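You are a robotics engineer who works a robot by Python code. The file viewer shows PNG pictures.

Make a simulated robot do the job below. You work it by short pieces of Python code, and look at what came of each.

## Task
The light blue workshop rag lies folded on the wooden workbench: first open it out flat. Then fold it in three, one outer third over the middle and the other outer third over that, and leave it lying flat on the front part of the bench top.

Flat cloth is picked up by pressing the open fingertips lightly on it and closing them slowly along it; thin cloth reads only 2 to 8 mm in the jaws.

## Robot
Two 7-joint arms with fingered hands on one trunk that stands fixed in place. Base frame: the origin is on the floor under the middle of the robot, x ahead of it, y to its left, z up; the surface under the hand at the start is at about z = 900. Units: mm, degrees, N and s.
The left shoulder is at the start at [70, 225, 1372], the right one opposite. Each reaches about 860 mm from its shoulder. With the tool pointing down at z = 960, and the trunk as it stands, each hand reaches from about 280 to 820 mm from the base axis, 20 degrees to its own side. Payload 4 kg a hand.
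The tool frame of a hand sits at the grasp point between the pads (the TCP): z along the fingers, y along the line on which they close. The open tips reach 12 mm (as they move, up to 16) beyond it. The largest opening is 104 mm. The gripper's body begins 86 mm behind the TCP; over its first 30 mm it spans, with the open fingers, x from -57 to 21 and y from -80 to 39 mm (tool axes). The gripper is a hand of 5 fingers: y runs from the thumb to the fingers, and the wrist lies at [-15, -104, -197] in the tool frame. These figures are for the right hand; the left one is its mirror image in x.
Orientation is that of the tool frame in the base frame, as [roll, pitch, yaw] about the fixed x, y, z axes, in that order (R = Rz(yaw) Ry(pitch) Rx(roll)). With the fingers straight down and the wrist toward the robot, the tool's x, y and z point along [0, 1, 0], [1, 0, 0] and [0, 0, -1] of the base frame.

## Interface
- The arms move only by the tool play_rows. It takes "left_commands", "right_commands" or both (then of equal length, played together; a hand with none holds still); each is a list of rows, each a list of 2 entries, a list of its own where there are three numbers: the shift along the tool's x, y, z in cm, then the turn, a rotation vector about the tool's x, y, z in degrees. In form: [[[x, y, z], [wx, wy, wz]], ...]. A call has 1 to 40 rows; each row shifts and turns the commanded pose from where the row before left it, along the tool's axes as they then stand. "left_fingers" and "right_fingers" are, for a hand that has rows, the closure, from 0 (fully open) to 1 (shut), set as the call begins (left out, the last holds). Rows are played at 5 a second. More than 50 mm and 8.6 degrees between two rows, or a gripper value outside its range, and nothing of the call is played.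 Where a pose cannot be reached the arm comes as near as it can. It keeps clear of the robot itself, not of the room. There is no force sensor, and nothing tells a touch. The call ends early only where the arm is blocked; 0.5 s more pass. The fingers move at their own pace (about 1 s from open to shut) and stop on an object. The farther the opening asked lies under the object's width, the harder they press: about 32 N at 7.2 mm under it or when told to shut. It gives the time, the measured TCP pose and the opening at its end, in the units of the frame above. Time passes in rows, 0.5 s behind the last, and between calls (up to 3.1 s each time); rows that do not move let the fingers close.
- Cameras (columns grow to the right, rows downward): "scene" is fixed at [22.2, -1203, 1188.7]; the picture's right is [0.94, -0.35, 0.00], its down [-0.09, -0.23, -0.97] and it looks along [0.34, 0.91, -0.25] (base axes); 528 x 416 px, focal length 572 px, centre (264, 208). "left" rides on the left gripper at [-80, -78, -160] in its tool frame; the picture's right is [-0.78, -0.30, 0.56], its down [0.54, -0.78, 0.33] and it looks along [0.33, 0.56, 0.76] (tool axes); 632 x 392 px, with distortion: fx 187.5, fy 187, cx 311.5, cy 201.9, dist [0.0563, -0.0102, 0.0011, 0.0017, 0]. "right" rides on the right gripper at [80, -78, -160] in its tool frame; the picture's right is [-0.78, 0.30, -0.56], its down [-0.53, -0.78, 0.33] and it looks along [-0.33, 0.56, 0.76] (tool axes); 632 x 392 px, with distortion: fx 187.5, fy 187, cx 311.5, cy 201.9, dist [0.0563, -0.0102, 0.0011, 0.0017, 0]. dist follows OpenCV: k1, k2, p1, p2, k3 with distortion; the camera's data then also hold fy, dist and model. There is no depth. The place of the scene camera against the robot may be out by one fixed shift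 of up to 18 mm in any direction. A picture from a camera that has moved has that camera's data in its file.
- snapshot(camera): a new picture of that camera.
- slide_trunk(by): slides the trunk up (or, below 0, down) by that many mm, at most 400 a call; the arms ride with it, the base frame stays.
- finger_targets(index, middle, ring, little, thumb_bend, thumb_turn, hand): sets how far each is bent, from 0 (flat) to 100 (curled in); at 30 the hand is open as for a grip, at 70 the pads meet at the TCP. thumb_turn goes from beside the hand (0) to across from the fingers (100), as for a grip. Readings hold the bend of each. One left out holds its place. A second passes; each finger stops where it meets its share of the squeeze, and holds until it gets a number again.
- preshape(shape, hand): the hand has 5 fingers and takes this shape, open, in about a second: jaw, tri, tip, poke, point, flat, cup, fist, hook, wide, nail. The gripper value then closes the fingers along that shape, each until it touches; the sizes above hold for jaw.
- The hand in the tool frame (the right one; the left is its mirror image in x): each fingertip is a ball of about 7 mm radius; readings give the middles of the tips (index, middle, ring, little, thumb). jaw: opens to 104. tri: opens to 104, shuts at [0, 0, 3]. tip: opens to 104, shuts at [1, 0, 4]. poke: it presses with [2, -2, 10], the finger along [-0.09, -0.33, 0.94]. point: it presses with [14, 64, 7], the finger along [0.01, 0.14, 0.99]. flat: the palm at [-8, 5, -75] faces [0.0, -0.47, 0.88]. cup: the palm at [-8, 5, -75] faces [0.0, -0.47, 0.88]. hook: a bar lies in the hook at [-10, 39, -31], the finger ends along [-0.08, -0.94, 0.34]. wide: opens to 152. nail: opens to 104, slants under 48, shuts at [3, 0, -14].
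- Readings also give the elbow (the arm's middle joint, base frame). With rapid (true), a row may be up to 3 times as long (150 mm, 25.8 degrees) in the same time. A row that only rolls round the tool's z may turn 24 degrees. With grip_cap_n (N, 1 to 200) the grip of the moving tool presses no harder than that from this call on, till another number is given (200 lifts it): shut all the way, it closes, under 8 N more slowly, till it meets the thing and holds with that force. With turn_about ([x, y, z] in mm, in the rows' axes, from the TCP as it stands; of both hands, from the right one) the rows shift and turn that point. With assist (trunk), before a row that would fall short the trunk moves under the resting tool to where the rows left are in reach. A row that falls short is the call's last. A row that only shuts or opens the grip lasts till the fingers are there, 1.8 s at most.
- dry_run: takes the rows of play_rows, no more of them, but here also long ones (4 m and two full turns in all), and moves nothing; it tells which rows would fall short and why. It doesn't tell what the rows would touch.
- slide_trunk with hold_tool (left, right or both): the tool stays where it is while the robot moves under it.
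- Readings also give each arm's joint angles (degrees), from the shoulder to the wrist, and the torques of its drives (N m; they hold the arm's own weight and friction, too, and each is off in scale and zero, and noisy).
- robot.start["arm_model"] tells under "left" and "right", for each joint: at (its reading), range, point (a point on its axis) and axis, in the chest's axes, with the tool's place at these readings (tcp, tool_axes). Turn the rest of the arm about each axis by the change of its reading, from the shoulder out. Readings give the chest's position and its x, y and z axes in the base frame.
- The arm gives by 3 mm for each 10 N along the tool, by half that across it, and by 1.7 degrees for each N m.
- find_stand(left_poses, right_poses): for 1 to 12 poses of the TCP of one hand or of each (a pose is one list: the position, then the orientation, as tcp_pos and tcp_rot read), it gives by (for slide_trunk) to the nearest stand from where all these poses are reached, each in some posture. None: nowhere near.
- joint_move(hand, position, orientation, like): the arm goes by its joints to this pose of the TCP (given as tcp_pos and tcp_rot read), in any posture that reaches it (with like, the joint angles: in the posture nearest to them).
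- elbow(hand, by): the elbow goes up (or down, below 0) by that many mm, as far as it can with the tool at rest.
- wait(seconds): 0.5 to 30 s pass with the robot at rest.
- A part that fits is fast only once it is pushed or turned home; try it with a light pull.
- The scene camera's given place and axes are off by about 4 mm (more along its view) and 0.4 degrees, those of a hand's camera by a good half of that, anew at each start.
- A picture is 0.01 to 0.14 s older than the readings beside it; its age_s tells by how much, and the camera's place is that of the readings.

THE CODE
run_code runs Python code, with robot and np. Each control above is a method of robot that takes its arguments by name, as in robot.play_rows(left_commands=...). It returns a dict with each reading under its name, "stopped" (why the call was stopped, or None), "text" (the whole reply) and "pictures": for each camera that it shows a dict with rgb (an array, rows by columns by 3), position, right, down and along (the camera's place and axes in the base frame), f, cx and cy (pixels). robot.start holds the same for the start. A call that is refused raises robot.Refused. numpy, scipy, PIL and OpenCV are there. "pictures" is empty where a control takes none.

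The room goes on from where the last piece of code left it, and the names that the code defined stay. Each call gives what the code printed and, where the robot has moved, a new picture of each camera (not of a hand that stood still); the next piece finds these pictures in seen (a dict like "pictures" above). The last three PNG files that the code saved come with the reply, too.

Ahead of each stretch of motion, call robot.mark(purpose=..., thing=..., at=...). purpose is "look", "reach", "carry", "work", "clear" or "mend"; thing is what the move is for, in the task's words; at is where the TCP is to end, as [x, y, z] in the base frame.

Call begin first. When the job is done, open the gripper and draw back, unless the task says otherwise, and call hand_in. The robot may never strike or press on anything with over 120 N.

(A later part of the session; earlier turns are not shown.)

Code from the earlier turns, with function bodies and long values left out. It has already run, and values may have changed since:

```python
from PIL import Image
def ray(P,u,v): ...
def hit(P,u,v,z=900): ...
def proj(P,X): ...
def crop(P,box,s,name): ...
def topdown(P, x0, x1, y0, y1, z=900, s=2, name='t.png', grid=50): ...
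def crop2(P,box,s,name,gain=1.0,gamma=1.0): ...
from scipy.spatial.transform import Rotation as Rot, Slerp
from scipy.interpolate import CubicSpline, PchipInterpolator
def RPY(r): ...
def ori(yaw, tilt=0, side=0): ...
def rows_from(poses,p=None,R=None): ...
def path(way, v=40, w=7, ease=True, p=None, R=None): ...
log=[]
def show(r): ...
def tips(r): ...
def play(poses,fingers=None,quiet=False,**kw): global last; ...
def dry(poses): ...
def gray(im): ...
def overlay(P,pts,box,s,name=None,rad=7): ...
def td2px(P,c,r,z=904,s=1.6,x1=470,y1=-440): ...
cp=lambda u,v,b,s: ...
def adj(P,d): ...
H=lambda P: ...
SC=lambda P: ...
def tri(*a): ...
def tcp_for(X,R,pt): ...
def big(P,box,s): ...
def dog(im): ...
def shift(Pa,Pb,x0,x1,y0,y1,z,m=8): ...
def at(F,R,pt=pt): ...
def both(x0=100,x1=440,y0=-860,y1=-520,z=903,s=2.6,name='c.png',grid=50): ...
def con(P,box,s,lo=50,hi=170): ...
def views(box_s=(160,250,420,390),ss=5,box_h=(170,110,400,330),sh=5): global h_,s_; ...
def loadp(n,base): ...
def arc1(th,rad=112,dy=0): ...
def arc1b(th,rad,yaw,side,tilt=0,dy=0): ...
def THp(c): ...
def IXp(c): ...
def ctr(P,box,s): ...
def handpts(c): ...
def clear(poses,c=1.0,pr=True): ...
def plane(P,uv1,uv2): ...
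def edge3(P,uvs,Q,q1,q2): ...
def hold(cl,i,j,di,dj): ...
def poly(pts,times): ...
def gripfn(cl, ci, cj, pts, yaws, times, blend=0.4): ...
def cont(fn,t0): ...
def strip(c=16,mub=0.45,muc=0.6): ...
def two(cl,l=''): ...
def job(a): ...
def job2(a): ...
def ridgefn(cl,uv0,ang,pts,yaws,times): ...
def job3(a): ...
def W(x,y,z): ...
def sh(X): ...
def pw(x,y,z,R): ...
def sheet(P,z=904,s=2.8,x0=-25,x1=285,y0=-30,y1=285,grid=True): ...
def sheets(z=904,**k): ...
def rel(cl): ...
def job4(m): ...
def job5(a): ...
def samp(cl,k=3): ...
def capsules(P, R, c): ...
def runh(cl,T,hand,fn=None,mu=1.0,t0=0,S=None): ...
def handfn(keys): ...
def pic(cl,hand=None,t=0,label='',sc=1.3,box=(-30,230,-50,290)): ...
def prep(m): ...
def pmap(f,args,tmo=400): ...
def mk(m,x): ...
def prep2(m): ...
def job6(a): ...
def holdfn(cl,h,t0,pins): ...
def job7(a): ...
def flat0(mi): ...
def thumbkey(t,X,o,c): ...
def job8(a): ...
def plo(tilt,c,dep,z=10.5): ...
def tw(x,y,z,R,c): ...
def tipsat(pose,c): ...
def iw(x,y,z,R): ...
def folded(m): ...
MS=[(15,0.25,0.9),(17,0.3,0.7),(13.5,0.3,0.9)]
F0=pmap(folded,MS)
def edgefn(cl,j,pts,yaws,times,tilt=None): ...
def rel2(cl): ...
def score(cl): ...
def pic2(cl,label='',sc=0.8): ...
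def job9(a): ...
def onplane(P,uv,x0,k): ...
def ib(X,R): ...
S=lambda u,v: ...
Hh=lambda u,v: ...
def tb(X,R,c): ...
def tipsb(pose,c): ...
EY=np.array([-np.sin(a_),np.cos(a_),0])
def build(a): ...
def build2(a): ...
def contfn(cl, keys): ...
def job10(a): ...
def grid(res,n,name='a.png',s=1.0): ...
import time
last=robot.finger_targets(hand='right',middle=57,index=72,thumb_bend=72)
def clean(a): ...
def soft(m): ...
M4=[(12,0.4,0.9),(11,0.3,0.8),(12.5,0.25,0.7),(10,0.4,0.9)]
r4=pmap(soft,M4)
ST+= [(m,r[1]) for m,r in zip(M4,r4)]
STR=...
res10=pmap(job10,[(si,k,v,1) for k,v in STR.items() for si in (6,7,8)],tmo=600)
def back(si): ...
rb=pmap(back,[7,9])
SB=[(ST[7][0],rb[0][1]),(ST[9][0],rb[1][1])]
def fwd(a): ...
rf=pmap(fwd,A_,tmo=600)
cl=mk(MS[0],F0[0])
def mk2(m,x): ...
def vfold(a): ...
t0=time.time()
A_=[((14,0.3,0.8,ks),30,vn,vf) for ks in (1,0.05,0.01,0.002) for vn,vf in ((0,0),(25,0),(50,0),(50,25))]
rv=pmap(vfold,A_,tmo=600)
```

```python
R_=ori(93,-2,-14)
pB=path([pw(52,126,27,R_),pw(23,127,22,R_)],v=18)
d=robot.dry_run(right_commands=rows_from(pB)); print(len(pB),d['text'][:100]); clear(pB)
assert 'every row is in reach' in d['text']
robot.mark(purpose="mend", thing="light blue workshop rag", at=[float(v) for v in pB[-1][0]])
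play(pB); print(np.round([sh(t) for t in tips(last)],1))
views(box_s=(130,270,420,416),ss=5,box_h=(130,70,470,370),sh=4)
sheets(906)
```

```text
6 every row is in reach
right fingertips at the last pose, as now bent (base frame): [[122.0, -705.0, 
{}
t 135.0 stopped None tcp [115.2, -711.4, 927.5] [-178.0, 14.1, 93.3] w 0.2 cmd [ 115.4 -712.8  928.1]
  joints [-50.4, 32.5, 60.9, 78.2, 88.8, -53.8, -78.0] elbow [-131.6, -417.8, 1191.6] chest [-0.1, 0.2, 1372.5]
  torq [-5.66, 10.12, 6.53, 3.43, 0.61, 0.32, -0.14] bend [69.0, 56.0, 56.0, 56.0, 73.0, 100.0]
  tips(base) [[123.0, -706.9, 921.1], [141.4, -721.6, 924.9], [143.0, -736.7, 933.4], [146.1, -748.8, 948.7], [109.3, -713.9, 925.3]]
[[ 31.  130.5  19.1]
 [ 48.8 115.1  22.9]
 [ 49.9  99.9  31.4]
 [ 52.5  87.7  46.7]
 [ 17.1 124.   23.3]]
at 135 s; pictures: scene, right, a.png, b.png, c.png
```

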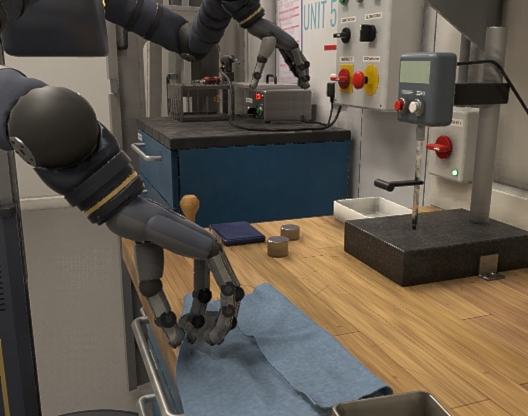

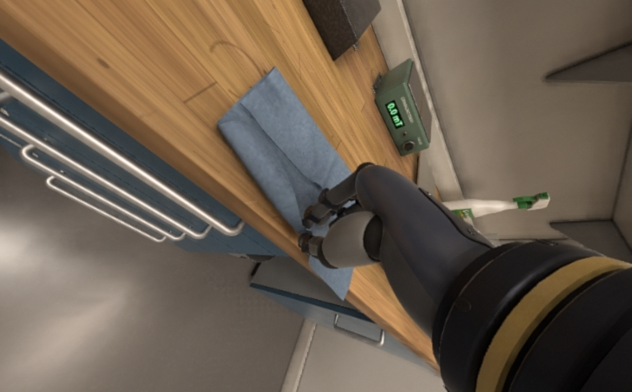

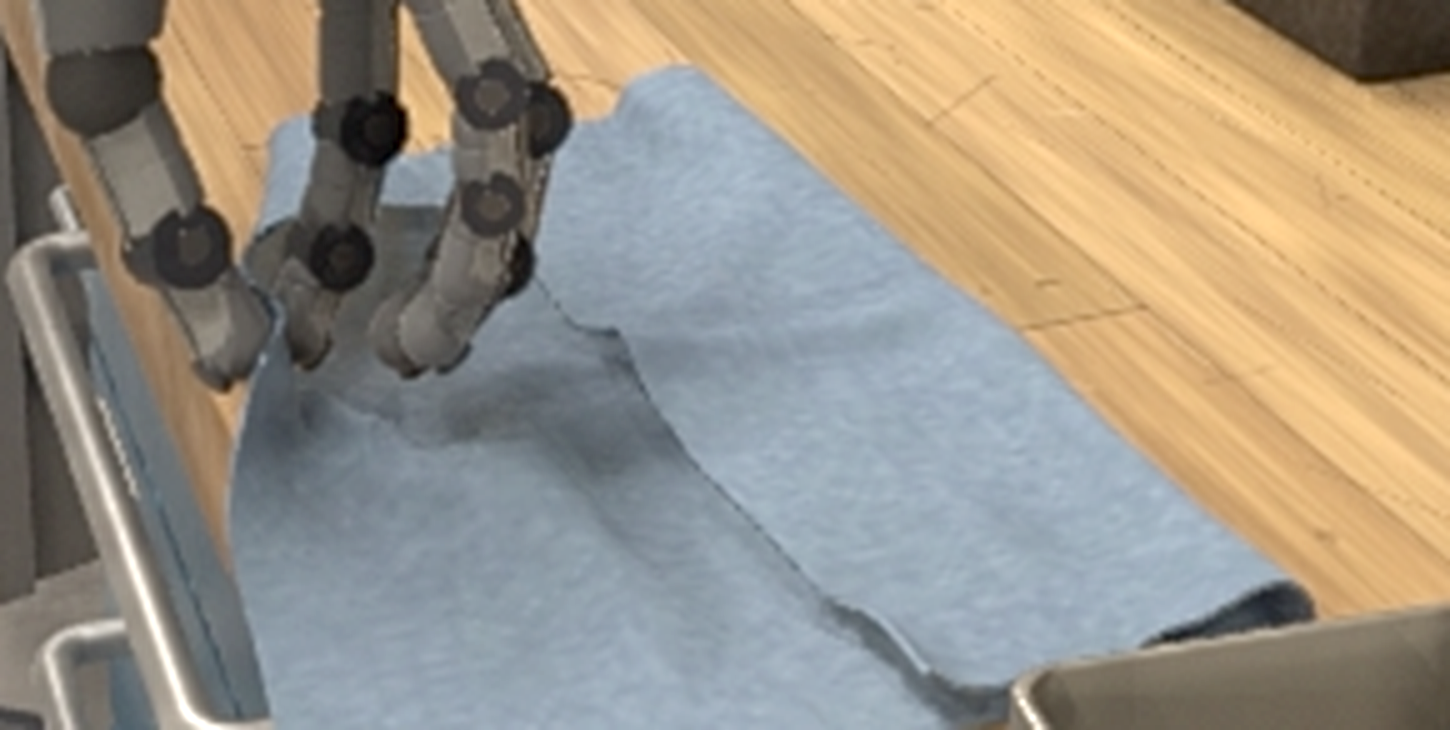

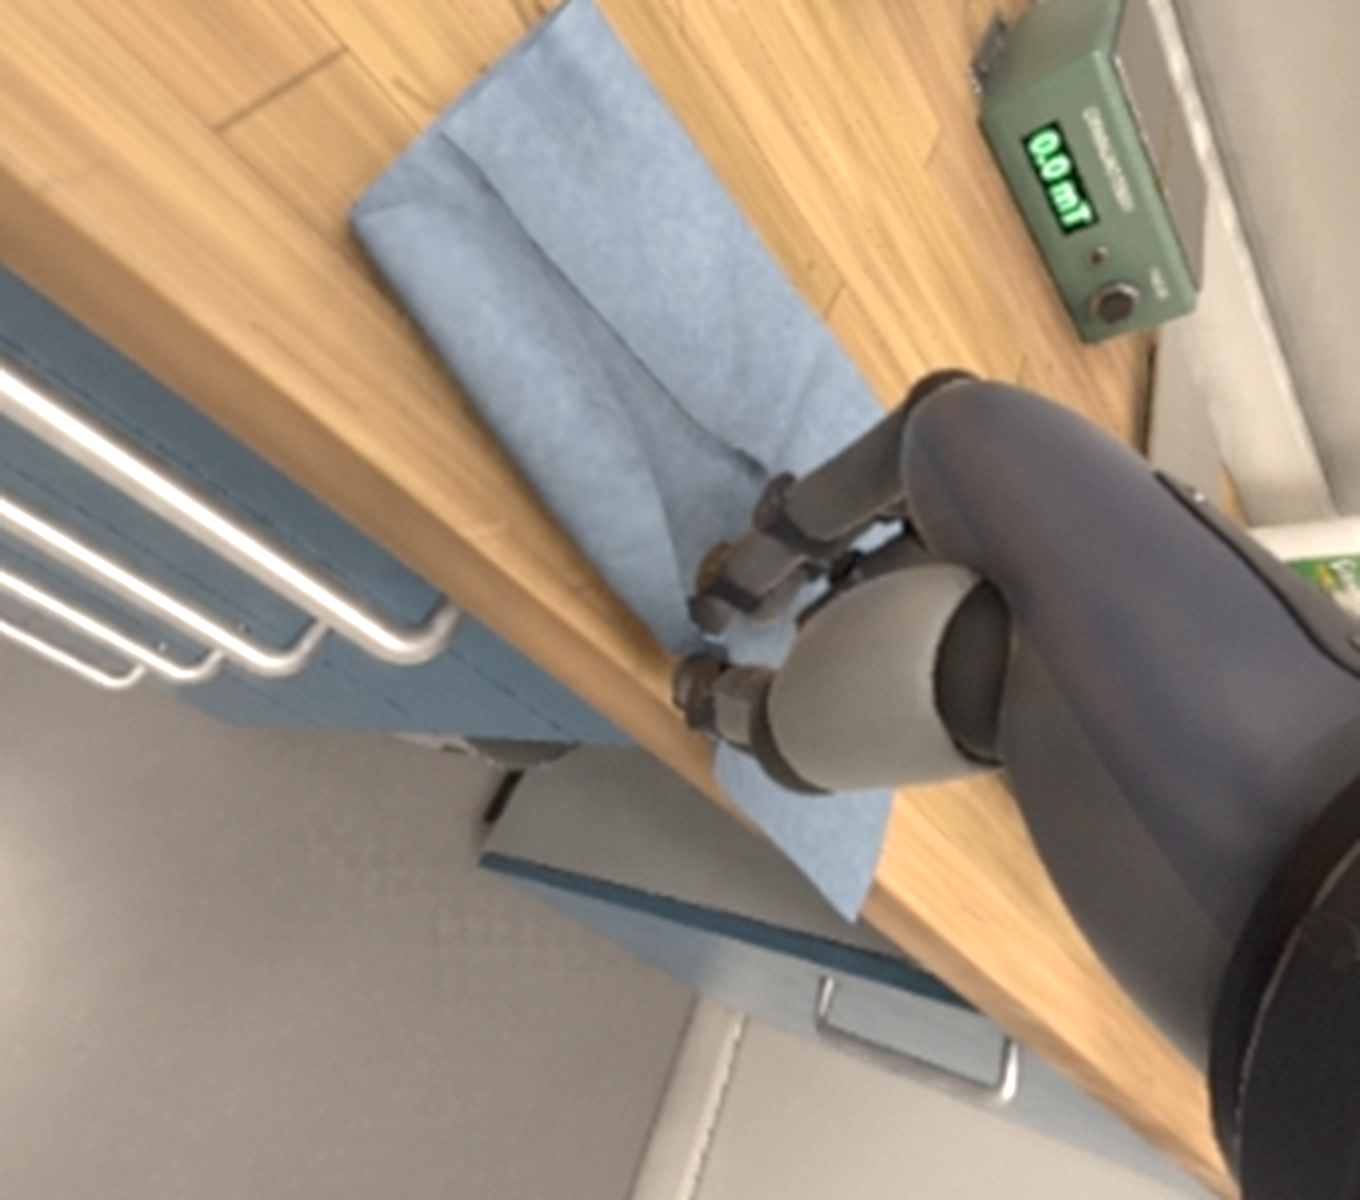

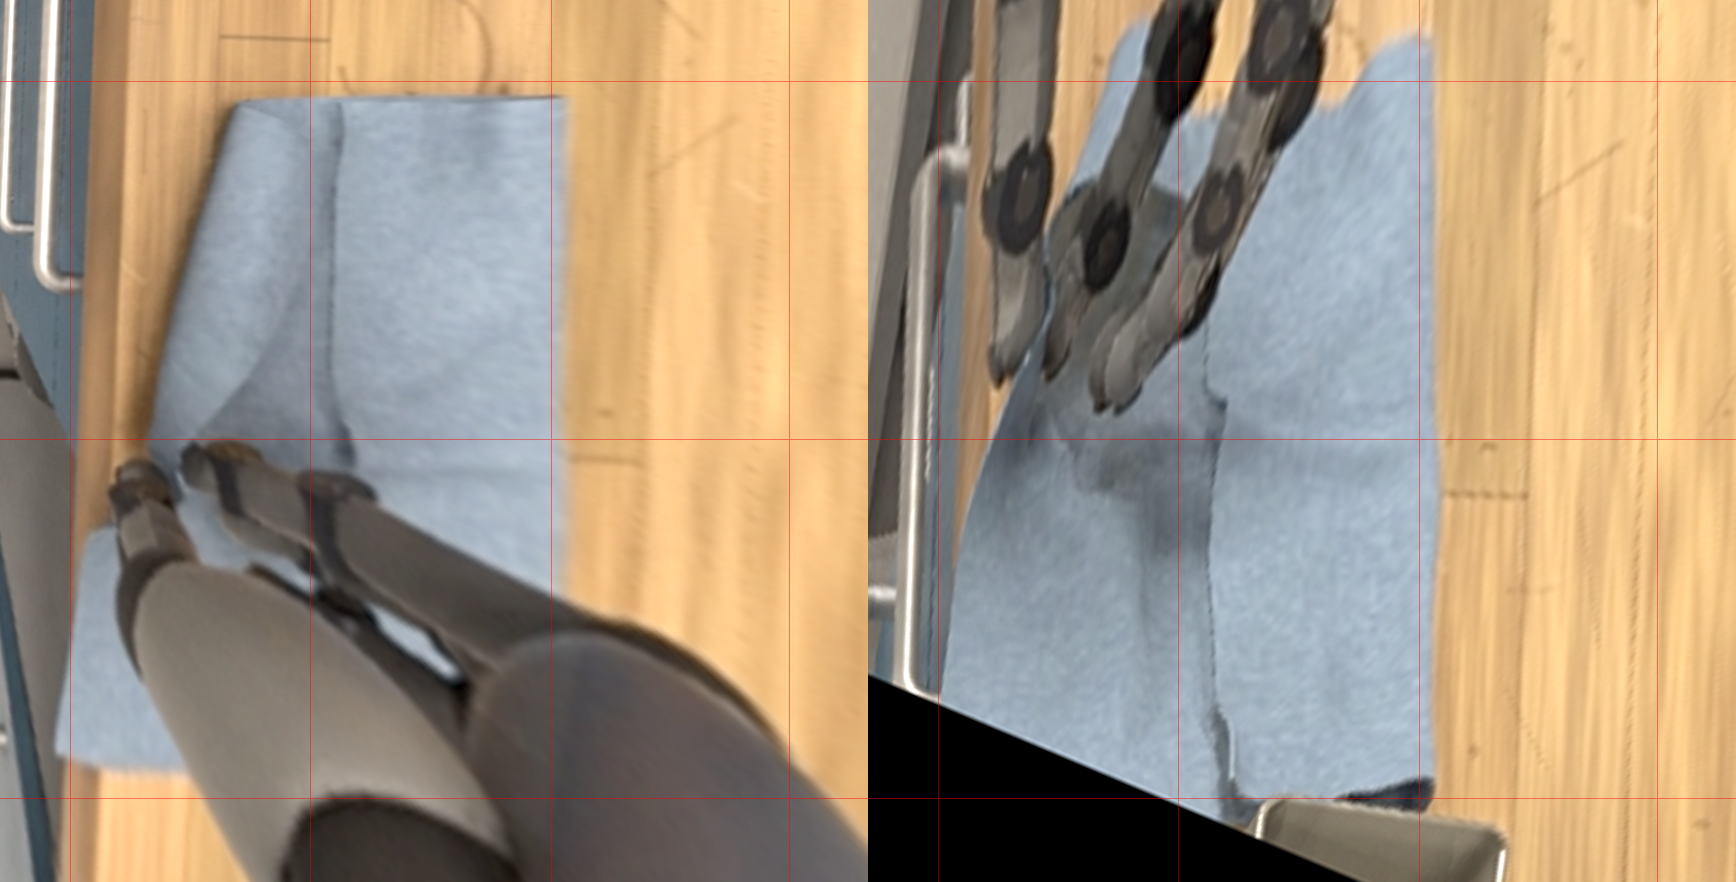

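```python
def back2(m):
    cl=mk2(m,ST[7][1]); fn,T=contfn(cl,[(0.8,27,0,22,0,0)]); pins=list(cl.pin); ks=[cl.idx(0,0),cl.idx(6,7)]
    X0=cl.x[ks].copy(); X1=np.array([[-2,11,1.2],[74,92,8]]); cl.pin=pins+ks
    cl.run(1.0,lambda t:np.vstack([fn(t),X0+(X1-X0)*min(1,t/0.8)]))
    cl.pin=pins; cl.run(0.15,cont(fn,1.0)); return pic2(cl,'C%s'%cl.x[0].round()),cl.x.copy()
M5=[(11,0.15,0.8,0.15),(13,0.3,0.8,0.03)]
rb=pmap(back2,M5); SB=[(m,r[1]) for m,r in zip(M5,rb)]
def fwd2(a):
    si,name,keys=a
    m,x=SB[si]; cl=mk2(m,x); fn,T=contfn(cl,keys); o=[]; t=0
    for s in (keys[0][0],T+0.15):
        cl.run(s-t,cont(fn,t)); t=s; o.append(pic2(cl,'%s C%s'%(name,cl.x[0].round().astype(int)),0.7))
    return np.hstack(o),cl.x.copy()
S2={'z28':[(0.5,55,0,28,0,0),(1.0,90,0,28,0,0)],
'z19':[(0.5,55,0,19,0,0),(1.0,90,0,24,0,0)],
'z19y25':[(0.5,55,0,19,25,0),(1.0,90,0,24,20,0)],
'z28y25':[(0.5,55,0,28,25,0),(1.0,90,0,28,20,0)],
'-15':[(0.5,55,-15,22,15,0),(1.0,90,-3,25,10,0)],
'-28':[(0.6,60,-28,22,25,0),(1.2,90,-3,25,10,0)],
'+12':[(0.5,52,12,22,10,0),(1.0,90,3,25,10,0)],
'z38':[(0.5,50,0,38,10,0),(1.0,90,0,28,10,0)]}
t0=time.time()
rf=pmap(fwd2,[(si,k,v) for si in (0,1) for k,v in S2.items()],tmo=600); grid(rf,4,s=1.3); print(time.time()-t0)
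Image.fromarray(np.hstack([r[0] for r in rb])).save('b.png')
```

```text
48.695870876312256
at 135 s; pictures: a.png, b.png
```

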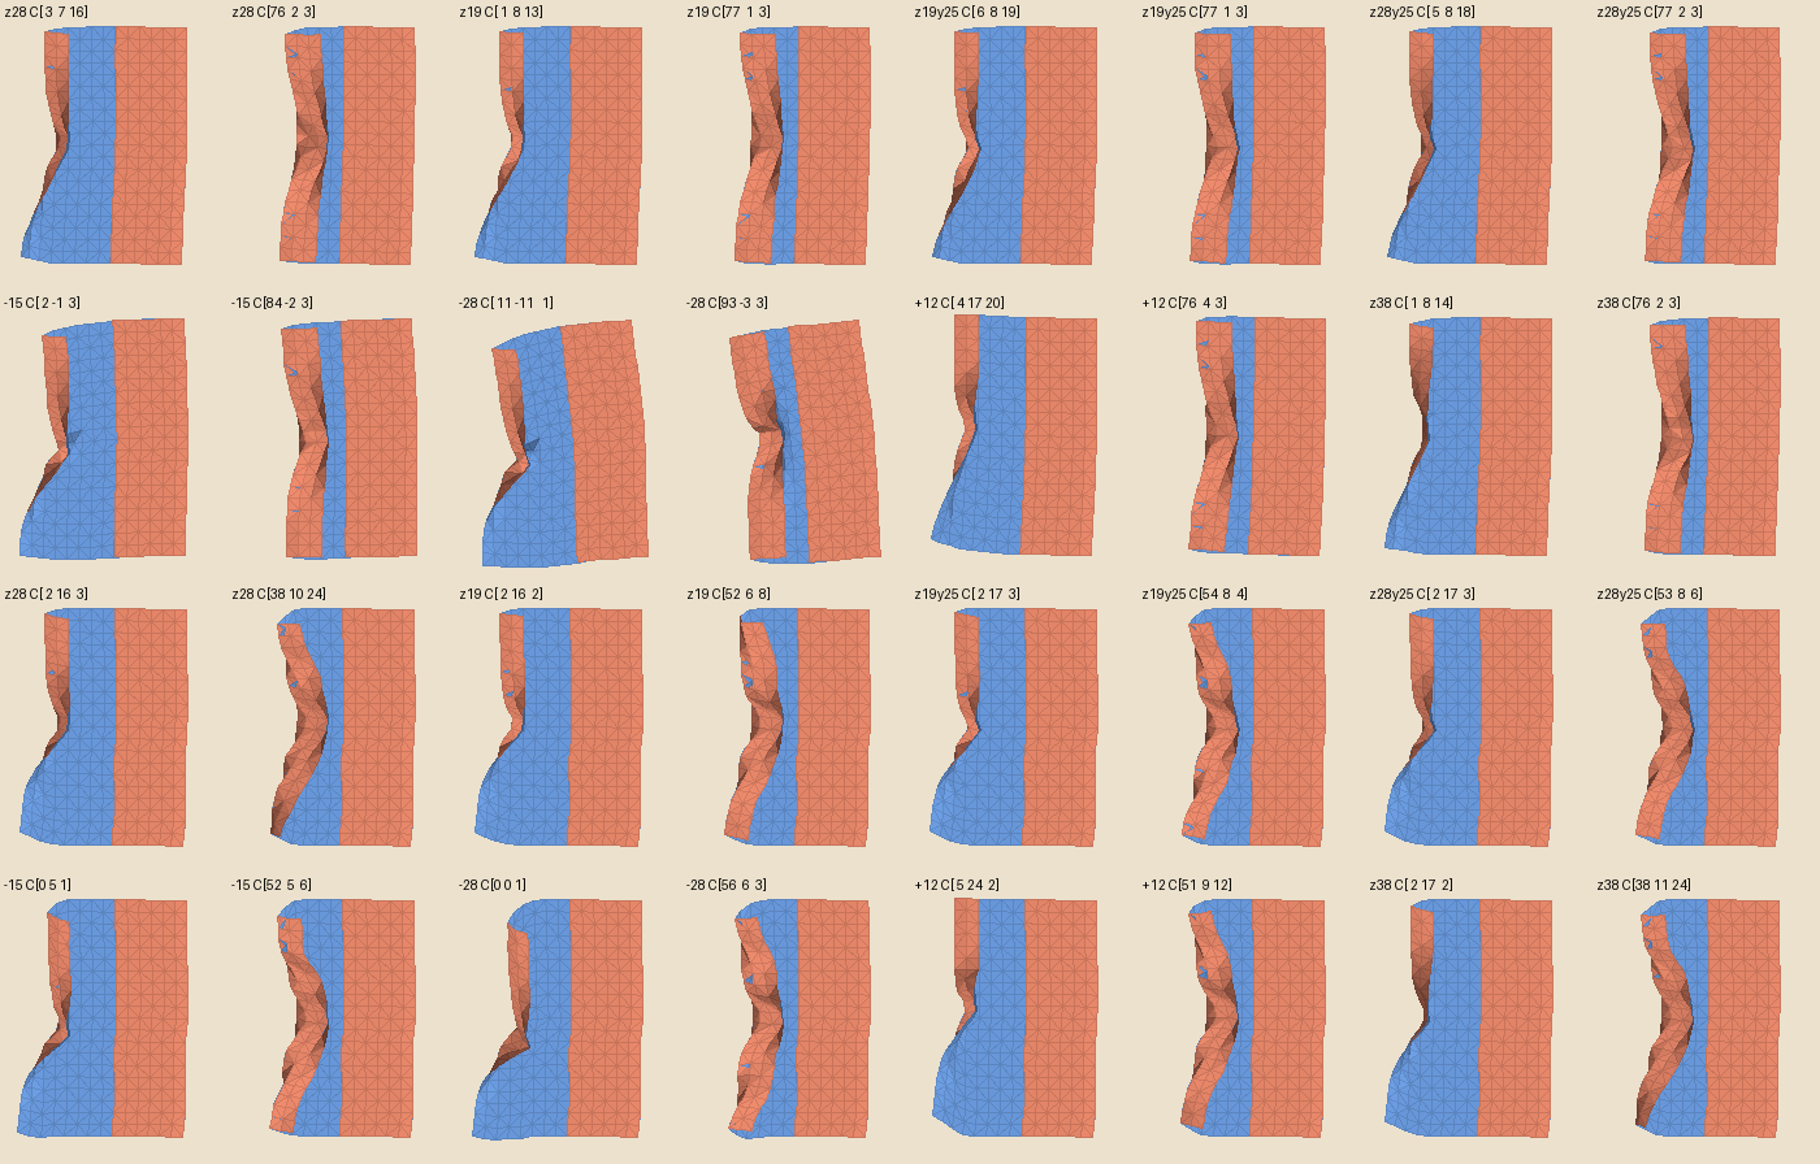

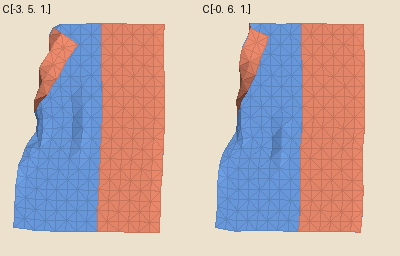

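```python
print([(j['range']) for j in robot.start['arm_model']['right']['joints']] if 'joints' in robot.start['arm_model']['right'] else robot.start['arm_model']['right'])
for yw,tl,sd in [(103,-2,-14),(108,-2,-14),(113,-2,-14),(108,-8,-14),(108,0,-18),(113,2,-18)]:
    R1=ori(yw,tl,sd)
    pp=path([pw(48,121,20,R1),pw(74,122,22,R1)],v=18,w=6)
    d=robot.dry_run(right_commands=rows_from(pp)); print(yw,tl,sd,len(pp),d['text'][:160].replace('\n',' '))
```

```text
{'at': [-38.22, 27.29, 32.06, 143.03, 39.55, -74.08, 4.93], 'range': [[-66.0, 170.0], [-23.0, 147.0], [-147.0, 147.0], [2.0, 144.0], [-164.0, 164.0], [-115.0, 115.0], [-172.0, 172.0]], 'point': [[69.8, -154.8, 0.1], [69.8, -224.8, 0.1], [15.4, -270.2, -69.0], [-95.3, -385.6, -236.9], [3.4, -390.4, -215.2], [199.5, -373.0, -139.8], [232.6, -373.0, -183.7]], 'axis': [[0.0, -1.0, 0.0001], [-0.7857, 0.0001, 0.6186], [-0.5498, -0.4586, -0.6982], [-0.1767, -0.753, 0.6338], [0.9302, 0.0826, 0.3576], [0.0685, -0.9963, 0.0519], [0.6019, -0.0002, -0.7986]], 'slides': [False, False, False, False, False, False, False], 'tcp': [304.0, -358.1, -337.1], 'tool_axes': [[0.0001, 1.0, -0.0002], [1.0, -0.0001, 0.0001], [0.0001, -0.0002, -1.0]]}
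103 -2 -14 5 every row is in reach right fingertips at the last pose, as now bent (base frame): [[174.0, -707.0, 922.0], [194.0, -720.0, 926.0], [199.0, -734.0, 934.0], [204
108 -2 -14 6 every row is in reach right fingertips at the last pose, as now bent (base frame): [[173.0, -707.0, 922.0], [195.0, -717.0, 926.0], [201.0, -732.0, 934.0], [207
113 -2 -14 7 every row is in reach right fingertips at the last pose, as now bent (base frame): [[173.0, -706.0, 922.0], [195.0, -715.0, 926.0], [202.0, -729.0, 934.0], [209
108 -8 -14 6 every row is in reach right fingertips at the last pose, as now bent (base frame): [[173.0, -707.0, 921.0], [195.0, -717.0, 923.0], [202.0, -731.0, 931.0], [209
108 0 -18 6 every row is in reach right fingertips at the last pose, as now bent (base frame): [[174.0, -707.0, 922.0], [195.0, -717.0, 928.0], [200.0, -731.0, 937.0], [205
113 2 -18 7 every row is in reach right fingertips at the last pose, as now bent (base frame): [[173.0, -706.0, 923.0], [195.0, -714.0, 928.0], [201.0, -728.0, 938.0], [207
at 135 s; pictures: scene
```

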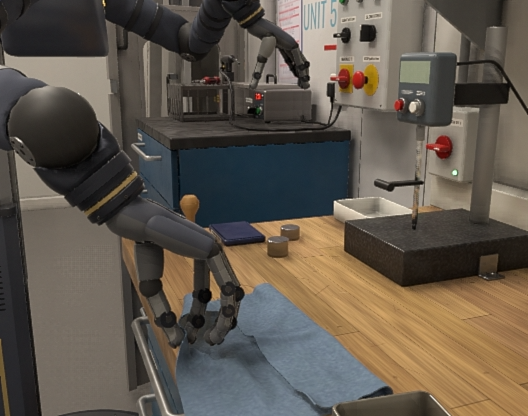

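```python
R1=ori(110,-4,-14)
pF=path([pw(46,121,20,R1),pw(74,122,22,R1)],v=18,w=6)
d=robot.dry_run(right_commands=rows_from(pF)); assert 'every row is in reach' in d['text']; clear(pF)
robot.mark(purpose="work", thing="light blue workshop rag", at=[float(v) for v in pF[-1][0]])
play(pF); print(np.round([sh(t) for t in tips(last)],1))
views(box_s=(130,270,420,416),ss=5,box_h=(130,70,470,370),sh=4)
sheets(906)
```

```text
{}
t 136.6 stopped None tcp [168.7, -713.7, 928.0] [-176.0, 13.7, 110.8] w 0.2 cmd [ 167.2 -715.6  928.1]
  joints [-44.7, 41.5, 55.9, 70.5, 92.2, -62.1, -91.3] elbow [-89.2, -456.6, 1199.5] chest [0.1, 0.2, 1372.5]
  torq [-3.26, 12.35, 6.32, 3.66, 0.7, 0.27, -0.17] bend [69.0, 56.0, 56.0, 56.0, 73.0, 100.0]
  tips(base) [[174.6, -707.1, 921.4], [196.6, -715.8, 924.4], [202.9, -729.7, 932.8], [209.9, -740.3, 947.9], [163.8, -717.9, 926.0]]
[[ 82.6 128.3  19.4]
 [104.2 118.8  22.4]
 [110.  104.6  30.8]
 [116.6  93.8  45.9]
 [ 71.4 118.   24. ]]
at 137 s; pictures: scene, right, a.png, b.png, c.png
```

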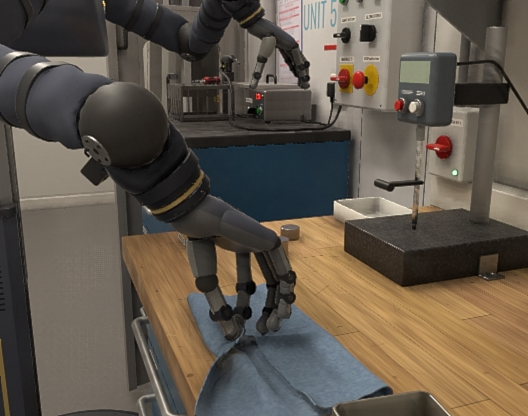

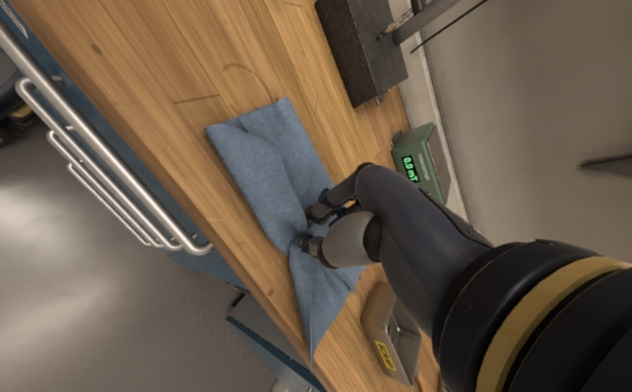

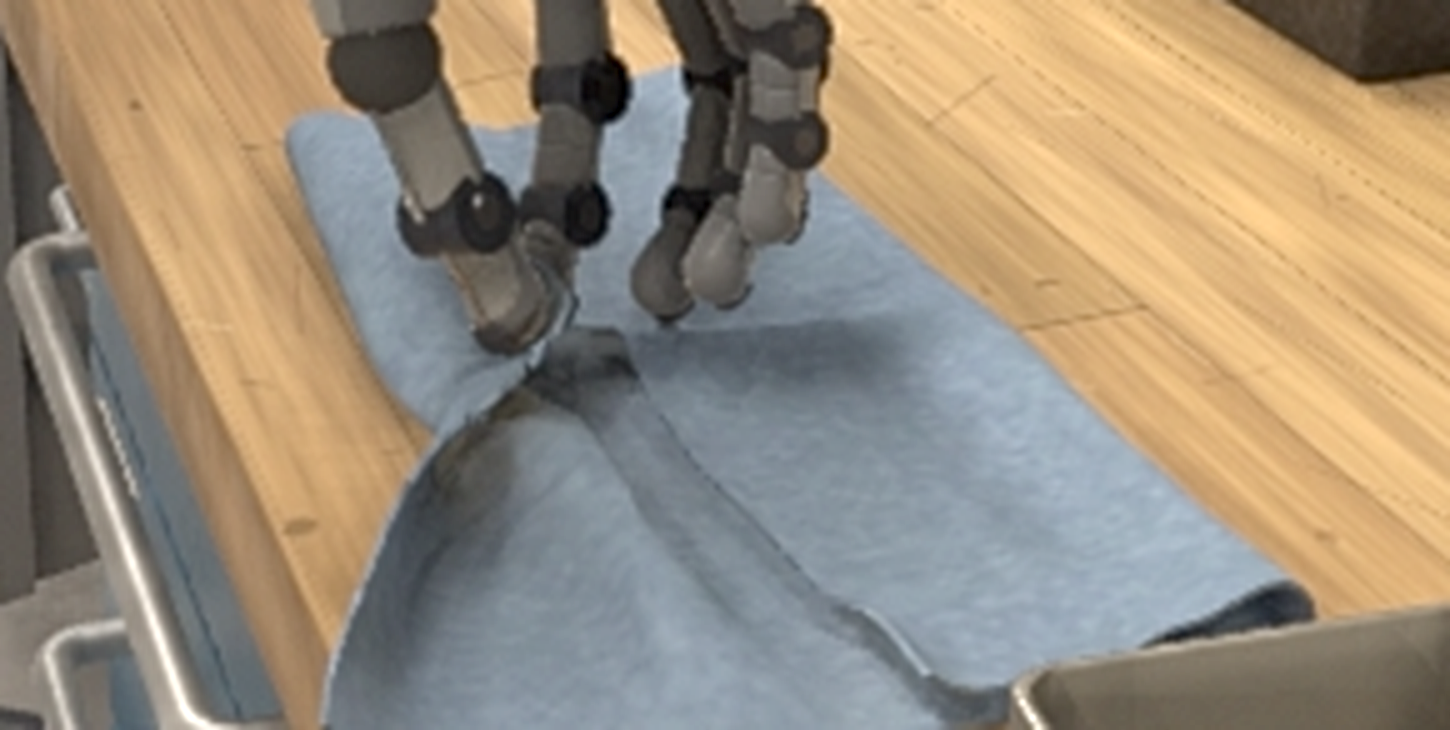

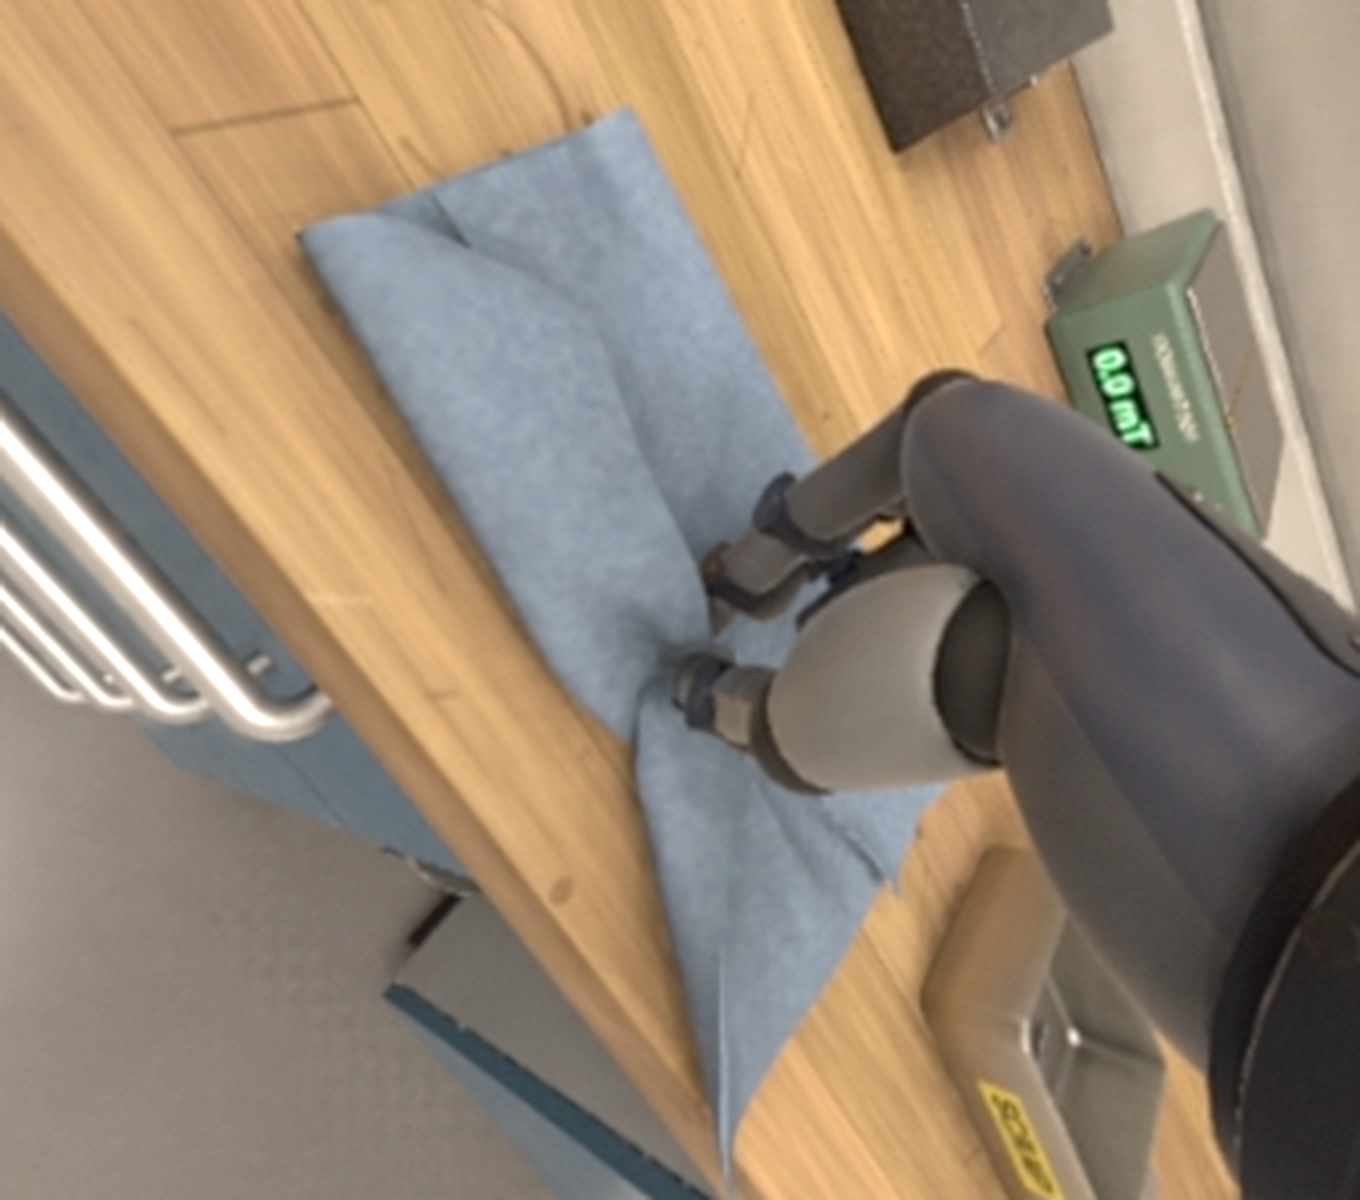

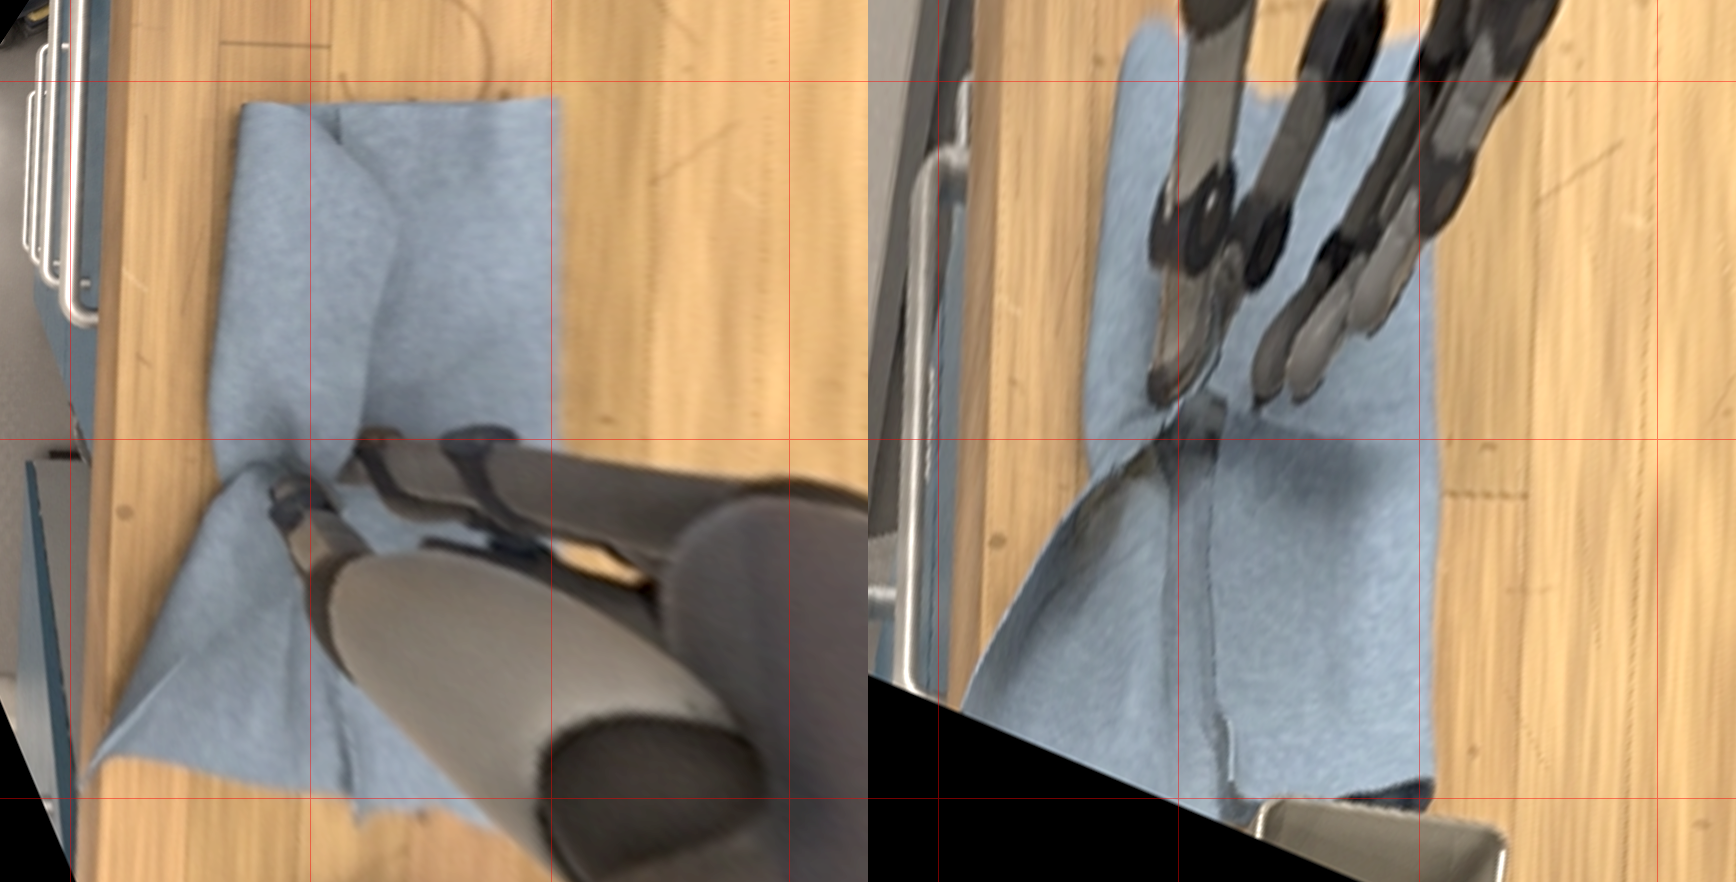

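```python
Image.fromarray(con(h_,(195,85,325,215),9,60,165)).save('a.png')
Image.fromarray(con(h_,(275,215,375,375),8,60,170)).save('b.png')
Image.fromarray(con(s_,(175,300,320,416),9,30,160)).save('c.png')
```

```text
at 137 s; pictures: a.png, b.png, c.png
```

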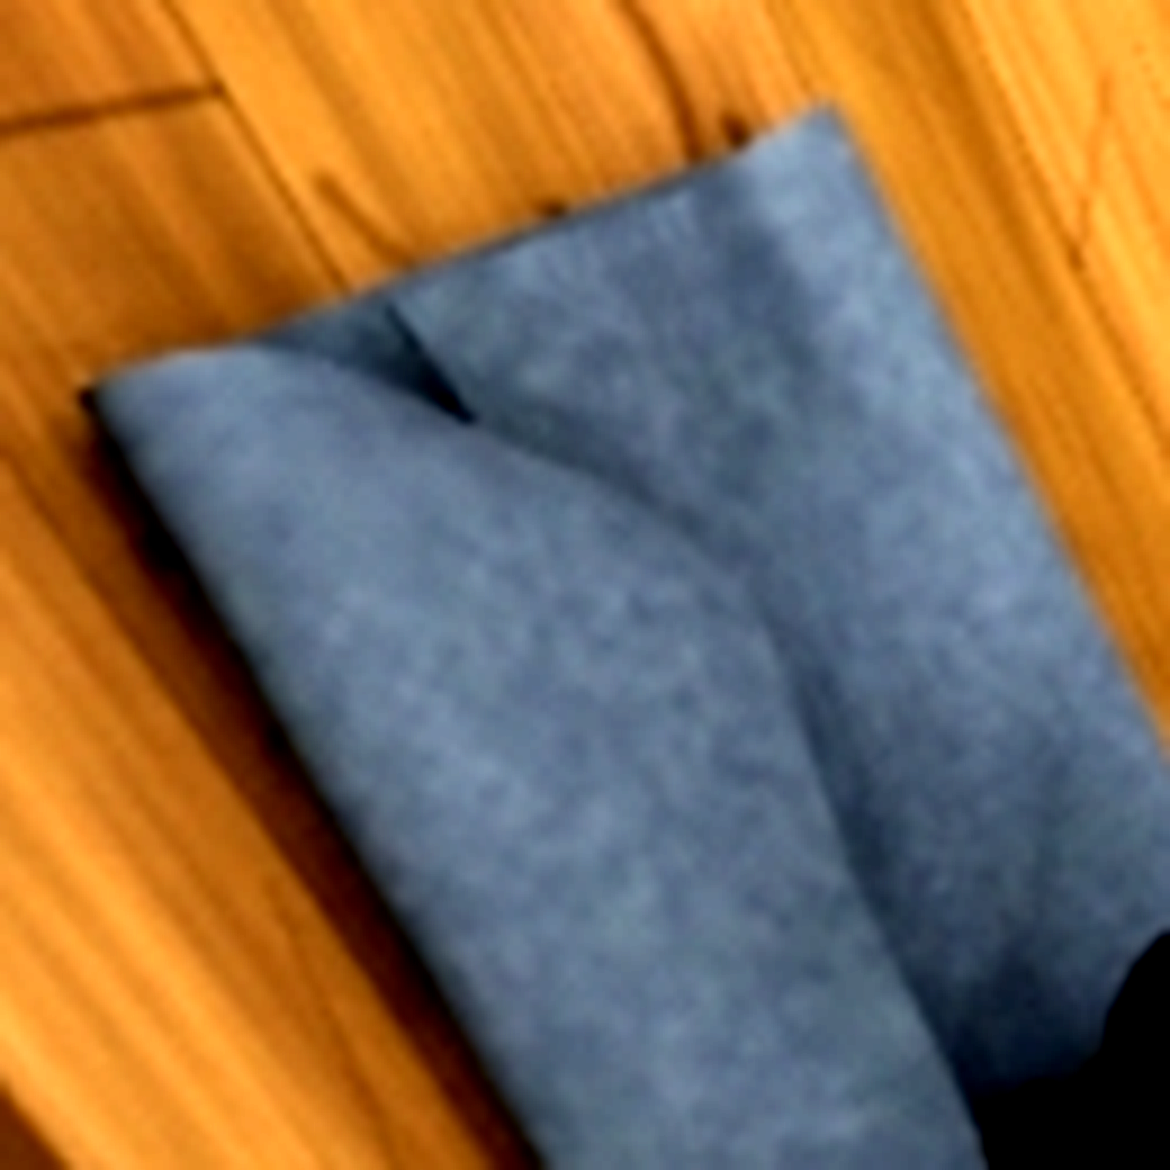

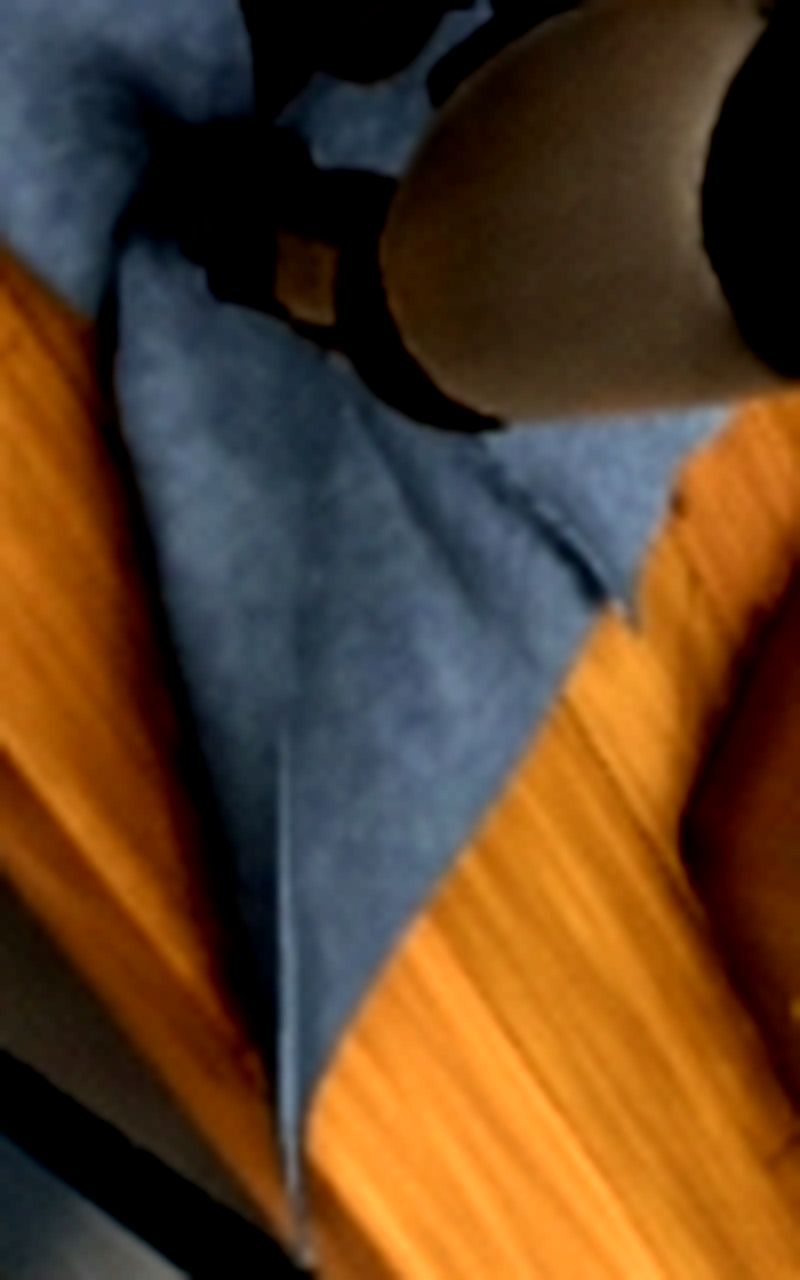

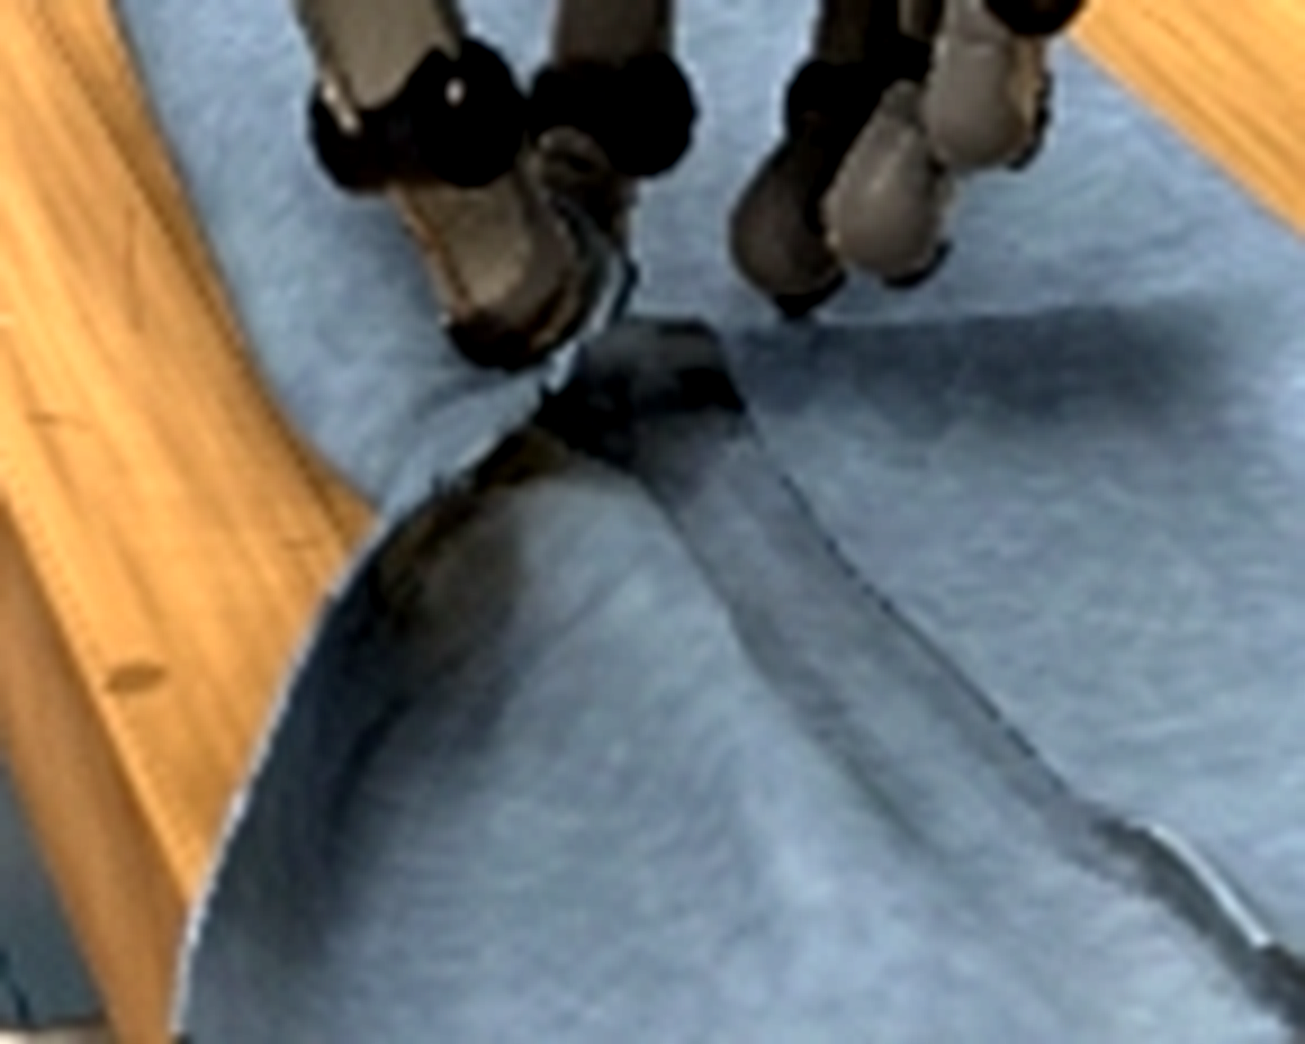

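```python
print('cam',sh(h_['position']).round())
bs=(175,300); bh=(275,215)
es=[cp(*q,bs,9) for q in [(165,1100),(175,1030),(190,930),(245,790),(300,650),(345,570),(385,520),(460,465),(540,400),(590,330),(615,270),(560,200)]]
eh=[cp(*q,bh,8) for q in [(300,1260),(292,1100),(285,950),(283,740),(298,600),(315,480),(340,380)]]
esd=np.vstack([np.linspace(es[i],es[i+1],12) for i in range(len(es)-1)])
for q in eh:
    b=min([tri((s_,u),(h_,q)) for u in esd],key=lambda r:r[1][0]+r[1][1]); print(sh(b[0]).round(),b[1])
for q in [(100,330),(140,520),(200,800),(310,1130),(430,910),(560,700),(610,605)]:
    print(q,sh(hit(h_,*cp(*q,bh,8),z=905)).round())
for q in [(90,390),(250,345),(470,420),(620,490),(750,600),(850,860),(980,1140)]:
    print(q,[sh(hit(h_,*cp(*q,(195,85),9),z=z)).round().tolist() for z in (908,916,924)])
for q in [(290,130),(330,112),(400,120),(480,130),(530,128)]:
    o,d=ray(s_,*cp(*q,(130,270),5)); print(q,[sh(o+d*((W(88,y,0)-o)@EY)/(d@EY)).round().tolist() for y in (248,225)])
```

```text
cam [-25. 208. 164.]
[ 2. 14. 11.] [0.0, 0.0]
[11. 33. 16.] [0.0, 0.0]
[20. 48. 18.] [0.0, 0.0]
[33. 68. 22.] [0.1, 0.1]
[44. 79. 24.] [0.0, 0.0]
[55. 86. 24.] [0.2, 0.2]
[65. 93. 26.] [0.2, 0.2]
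(100, 330) [ 54. 112.   3.]
(140, 520) [44. 89.  3.]
(200, 800) [28. 56.  3.]
(310, 1130) [13. 12.  3.]
(430, 910) [44.  8.  3.]
(560, 700) [82.  0.  3.]
(610, 605) [101.  -2.   3.]
(90, 390) [[61.0, 248.0, 6.0], [57.0, 246.0, 14.0], [53.0, 244.0, 22.0]]
(250, 345) [[78.0, 247.0, 6.0], [72.0, 245.0, 14.0], [67.0, 243.0, 22.0]]
(470, 420) [[95.0, 233.0, 6.0], [89.0, 232.0, 14.0], [83.0, 231.0, 22.0]]
(620, 490) [[107.0, 221.0, 6.0], [100.0, 220.0, 14.0], [94.0, 220.0, 22.0]]
(750, 600) [[115.0, 204.0, 6.0], [108.0, 204.0, 14.0], [101.0, 204.0, 22.0]]
(850, 860) [[107.0, 172.0, 6.0], [101.0, 174.0, 14.0], [94.0, 176.0, 22.0]]
(980, 1140) [[101.0, 134.0, 6.0], [95.0, 138.0, 14.0], [88.0, 141.0, 22.0]]
(290, 130) [[63.0, 248.0, 14.0], [57.0, 225.0, 24.0]]
(330, 112) [[73.0, 248.0, 17.0], [66.0, 225.0, 26.0]]
(400, 120) [[90.0, 248.0, 12.0], [83.0, 225.0, 22.0]]
(480, 130) [[110.0, 248.0, 6.0], [102.0, 225.0, 16.0]]
(530, 128) [[123.0, 248.0, 4.0], [115.0, 225.0, 15.0]]
at 137 s; pictures: none, as the robot has not moved
```

```python
def build3(m):
    cl=mk2(m,SB[0][1]); fn,T=contfn(cl,[(0.9,77,-4,25,10,0)]); pins=list(cl.pin)
    ex={cl.idx(0,0):(2,14,10),cl.idx(0,3):(20,48,18),cl.idx(0,6):(44,79,24),cl.idx(3,0):(38,9,1.2),cl.idx(5,7):(70,88,9),cl.idx(3,7):(50,95,2),cl.idx(0,20):(88,228,3),cl.idx(0,17):(108,210,10),cl.idx(4,20):(64,257,17)}
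    ks=list(ex); X0=cl.x[ks].copy(); X1=np.array([ex[k] for k in ks],float); cl.pin=pins+ks
    cl.run(1.05,lambda t:np.vstack([fn(t),X0+(X1-X0)*min(1,t/0.9)])); o=[pic2(cl,'held')]
    cl.pin=pins; cl.run(0.3,cont(fn,1.0)); o.append(pic2(cl,'C%s D%s'%(cl.x[0].round(),cl.x[20].round())))
    return np.hstack(o),cl.x.copy()
M6=[(11,0.3,1.0,1),(13,0.3,1.0,1),(11,0.2,1.0,0.3),(9.5,0.3,1.0,0.5)]
rb=pmap(build3,M6); SC3=[(m,r[1]) for m,r in zip(M6,rb)]; grid(rb,4,s=1.15)
```

```text
at 137 s; pictures: a.png
```

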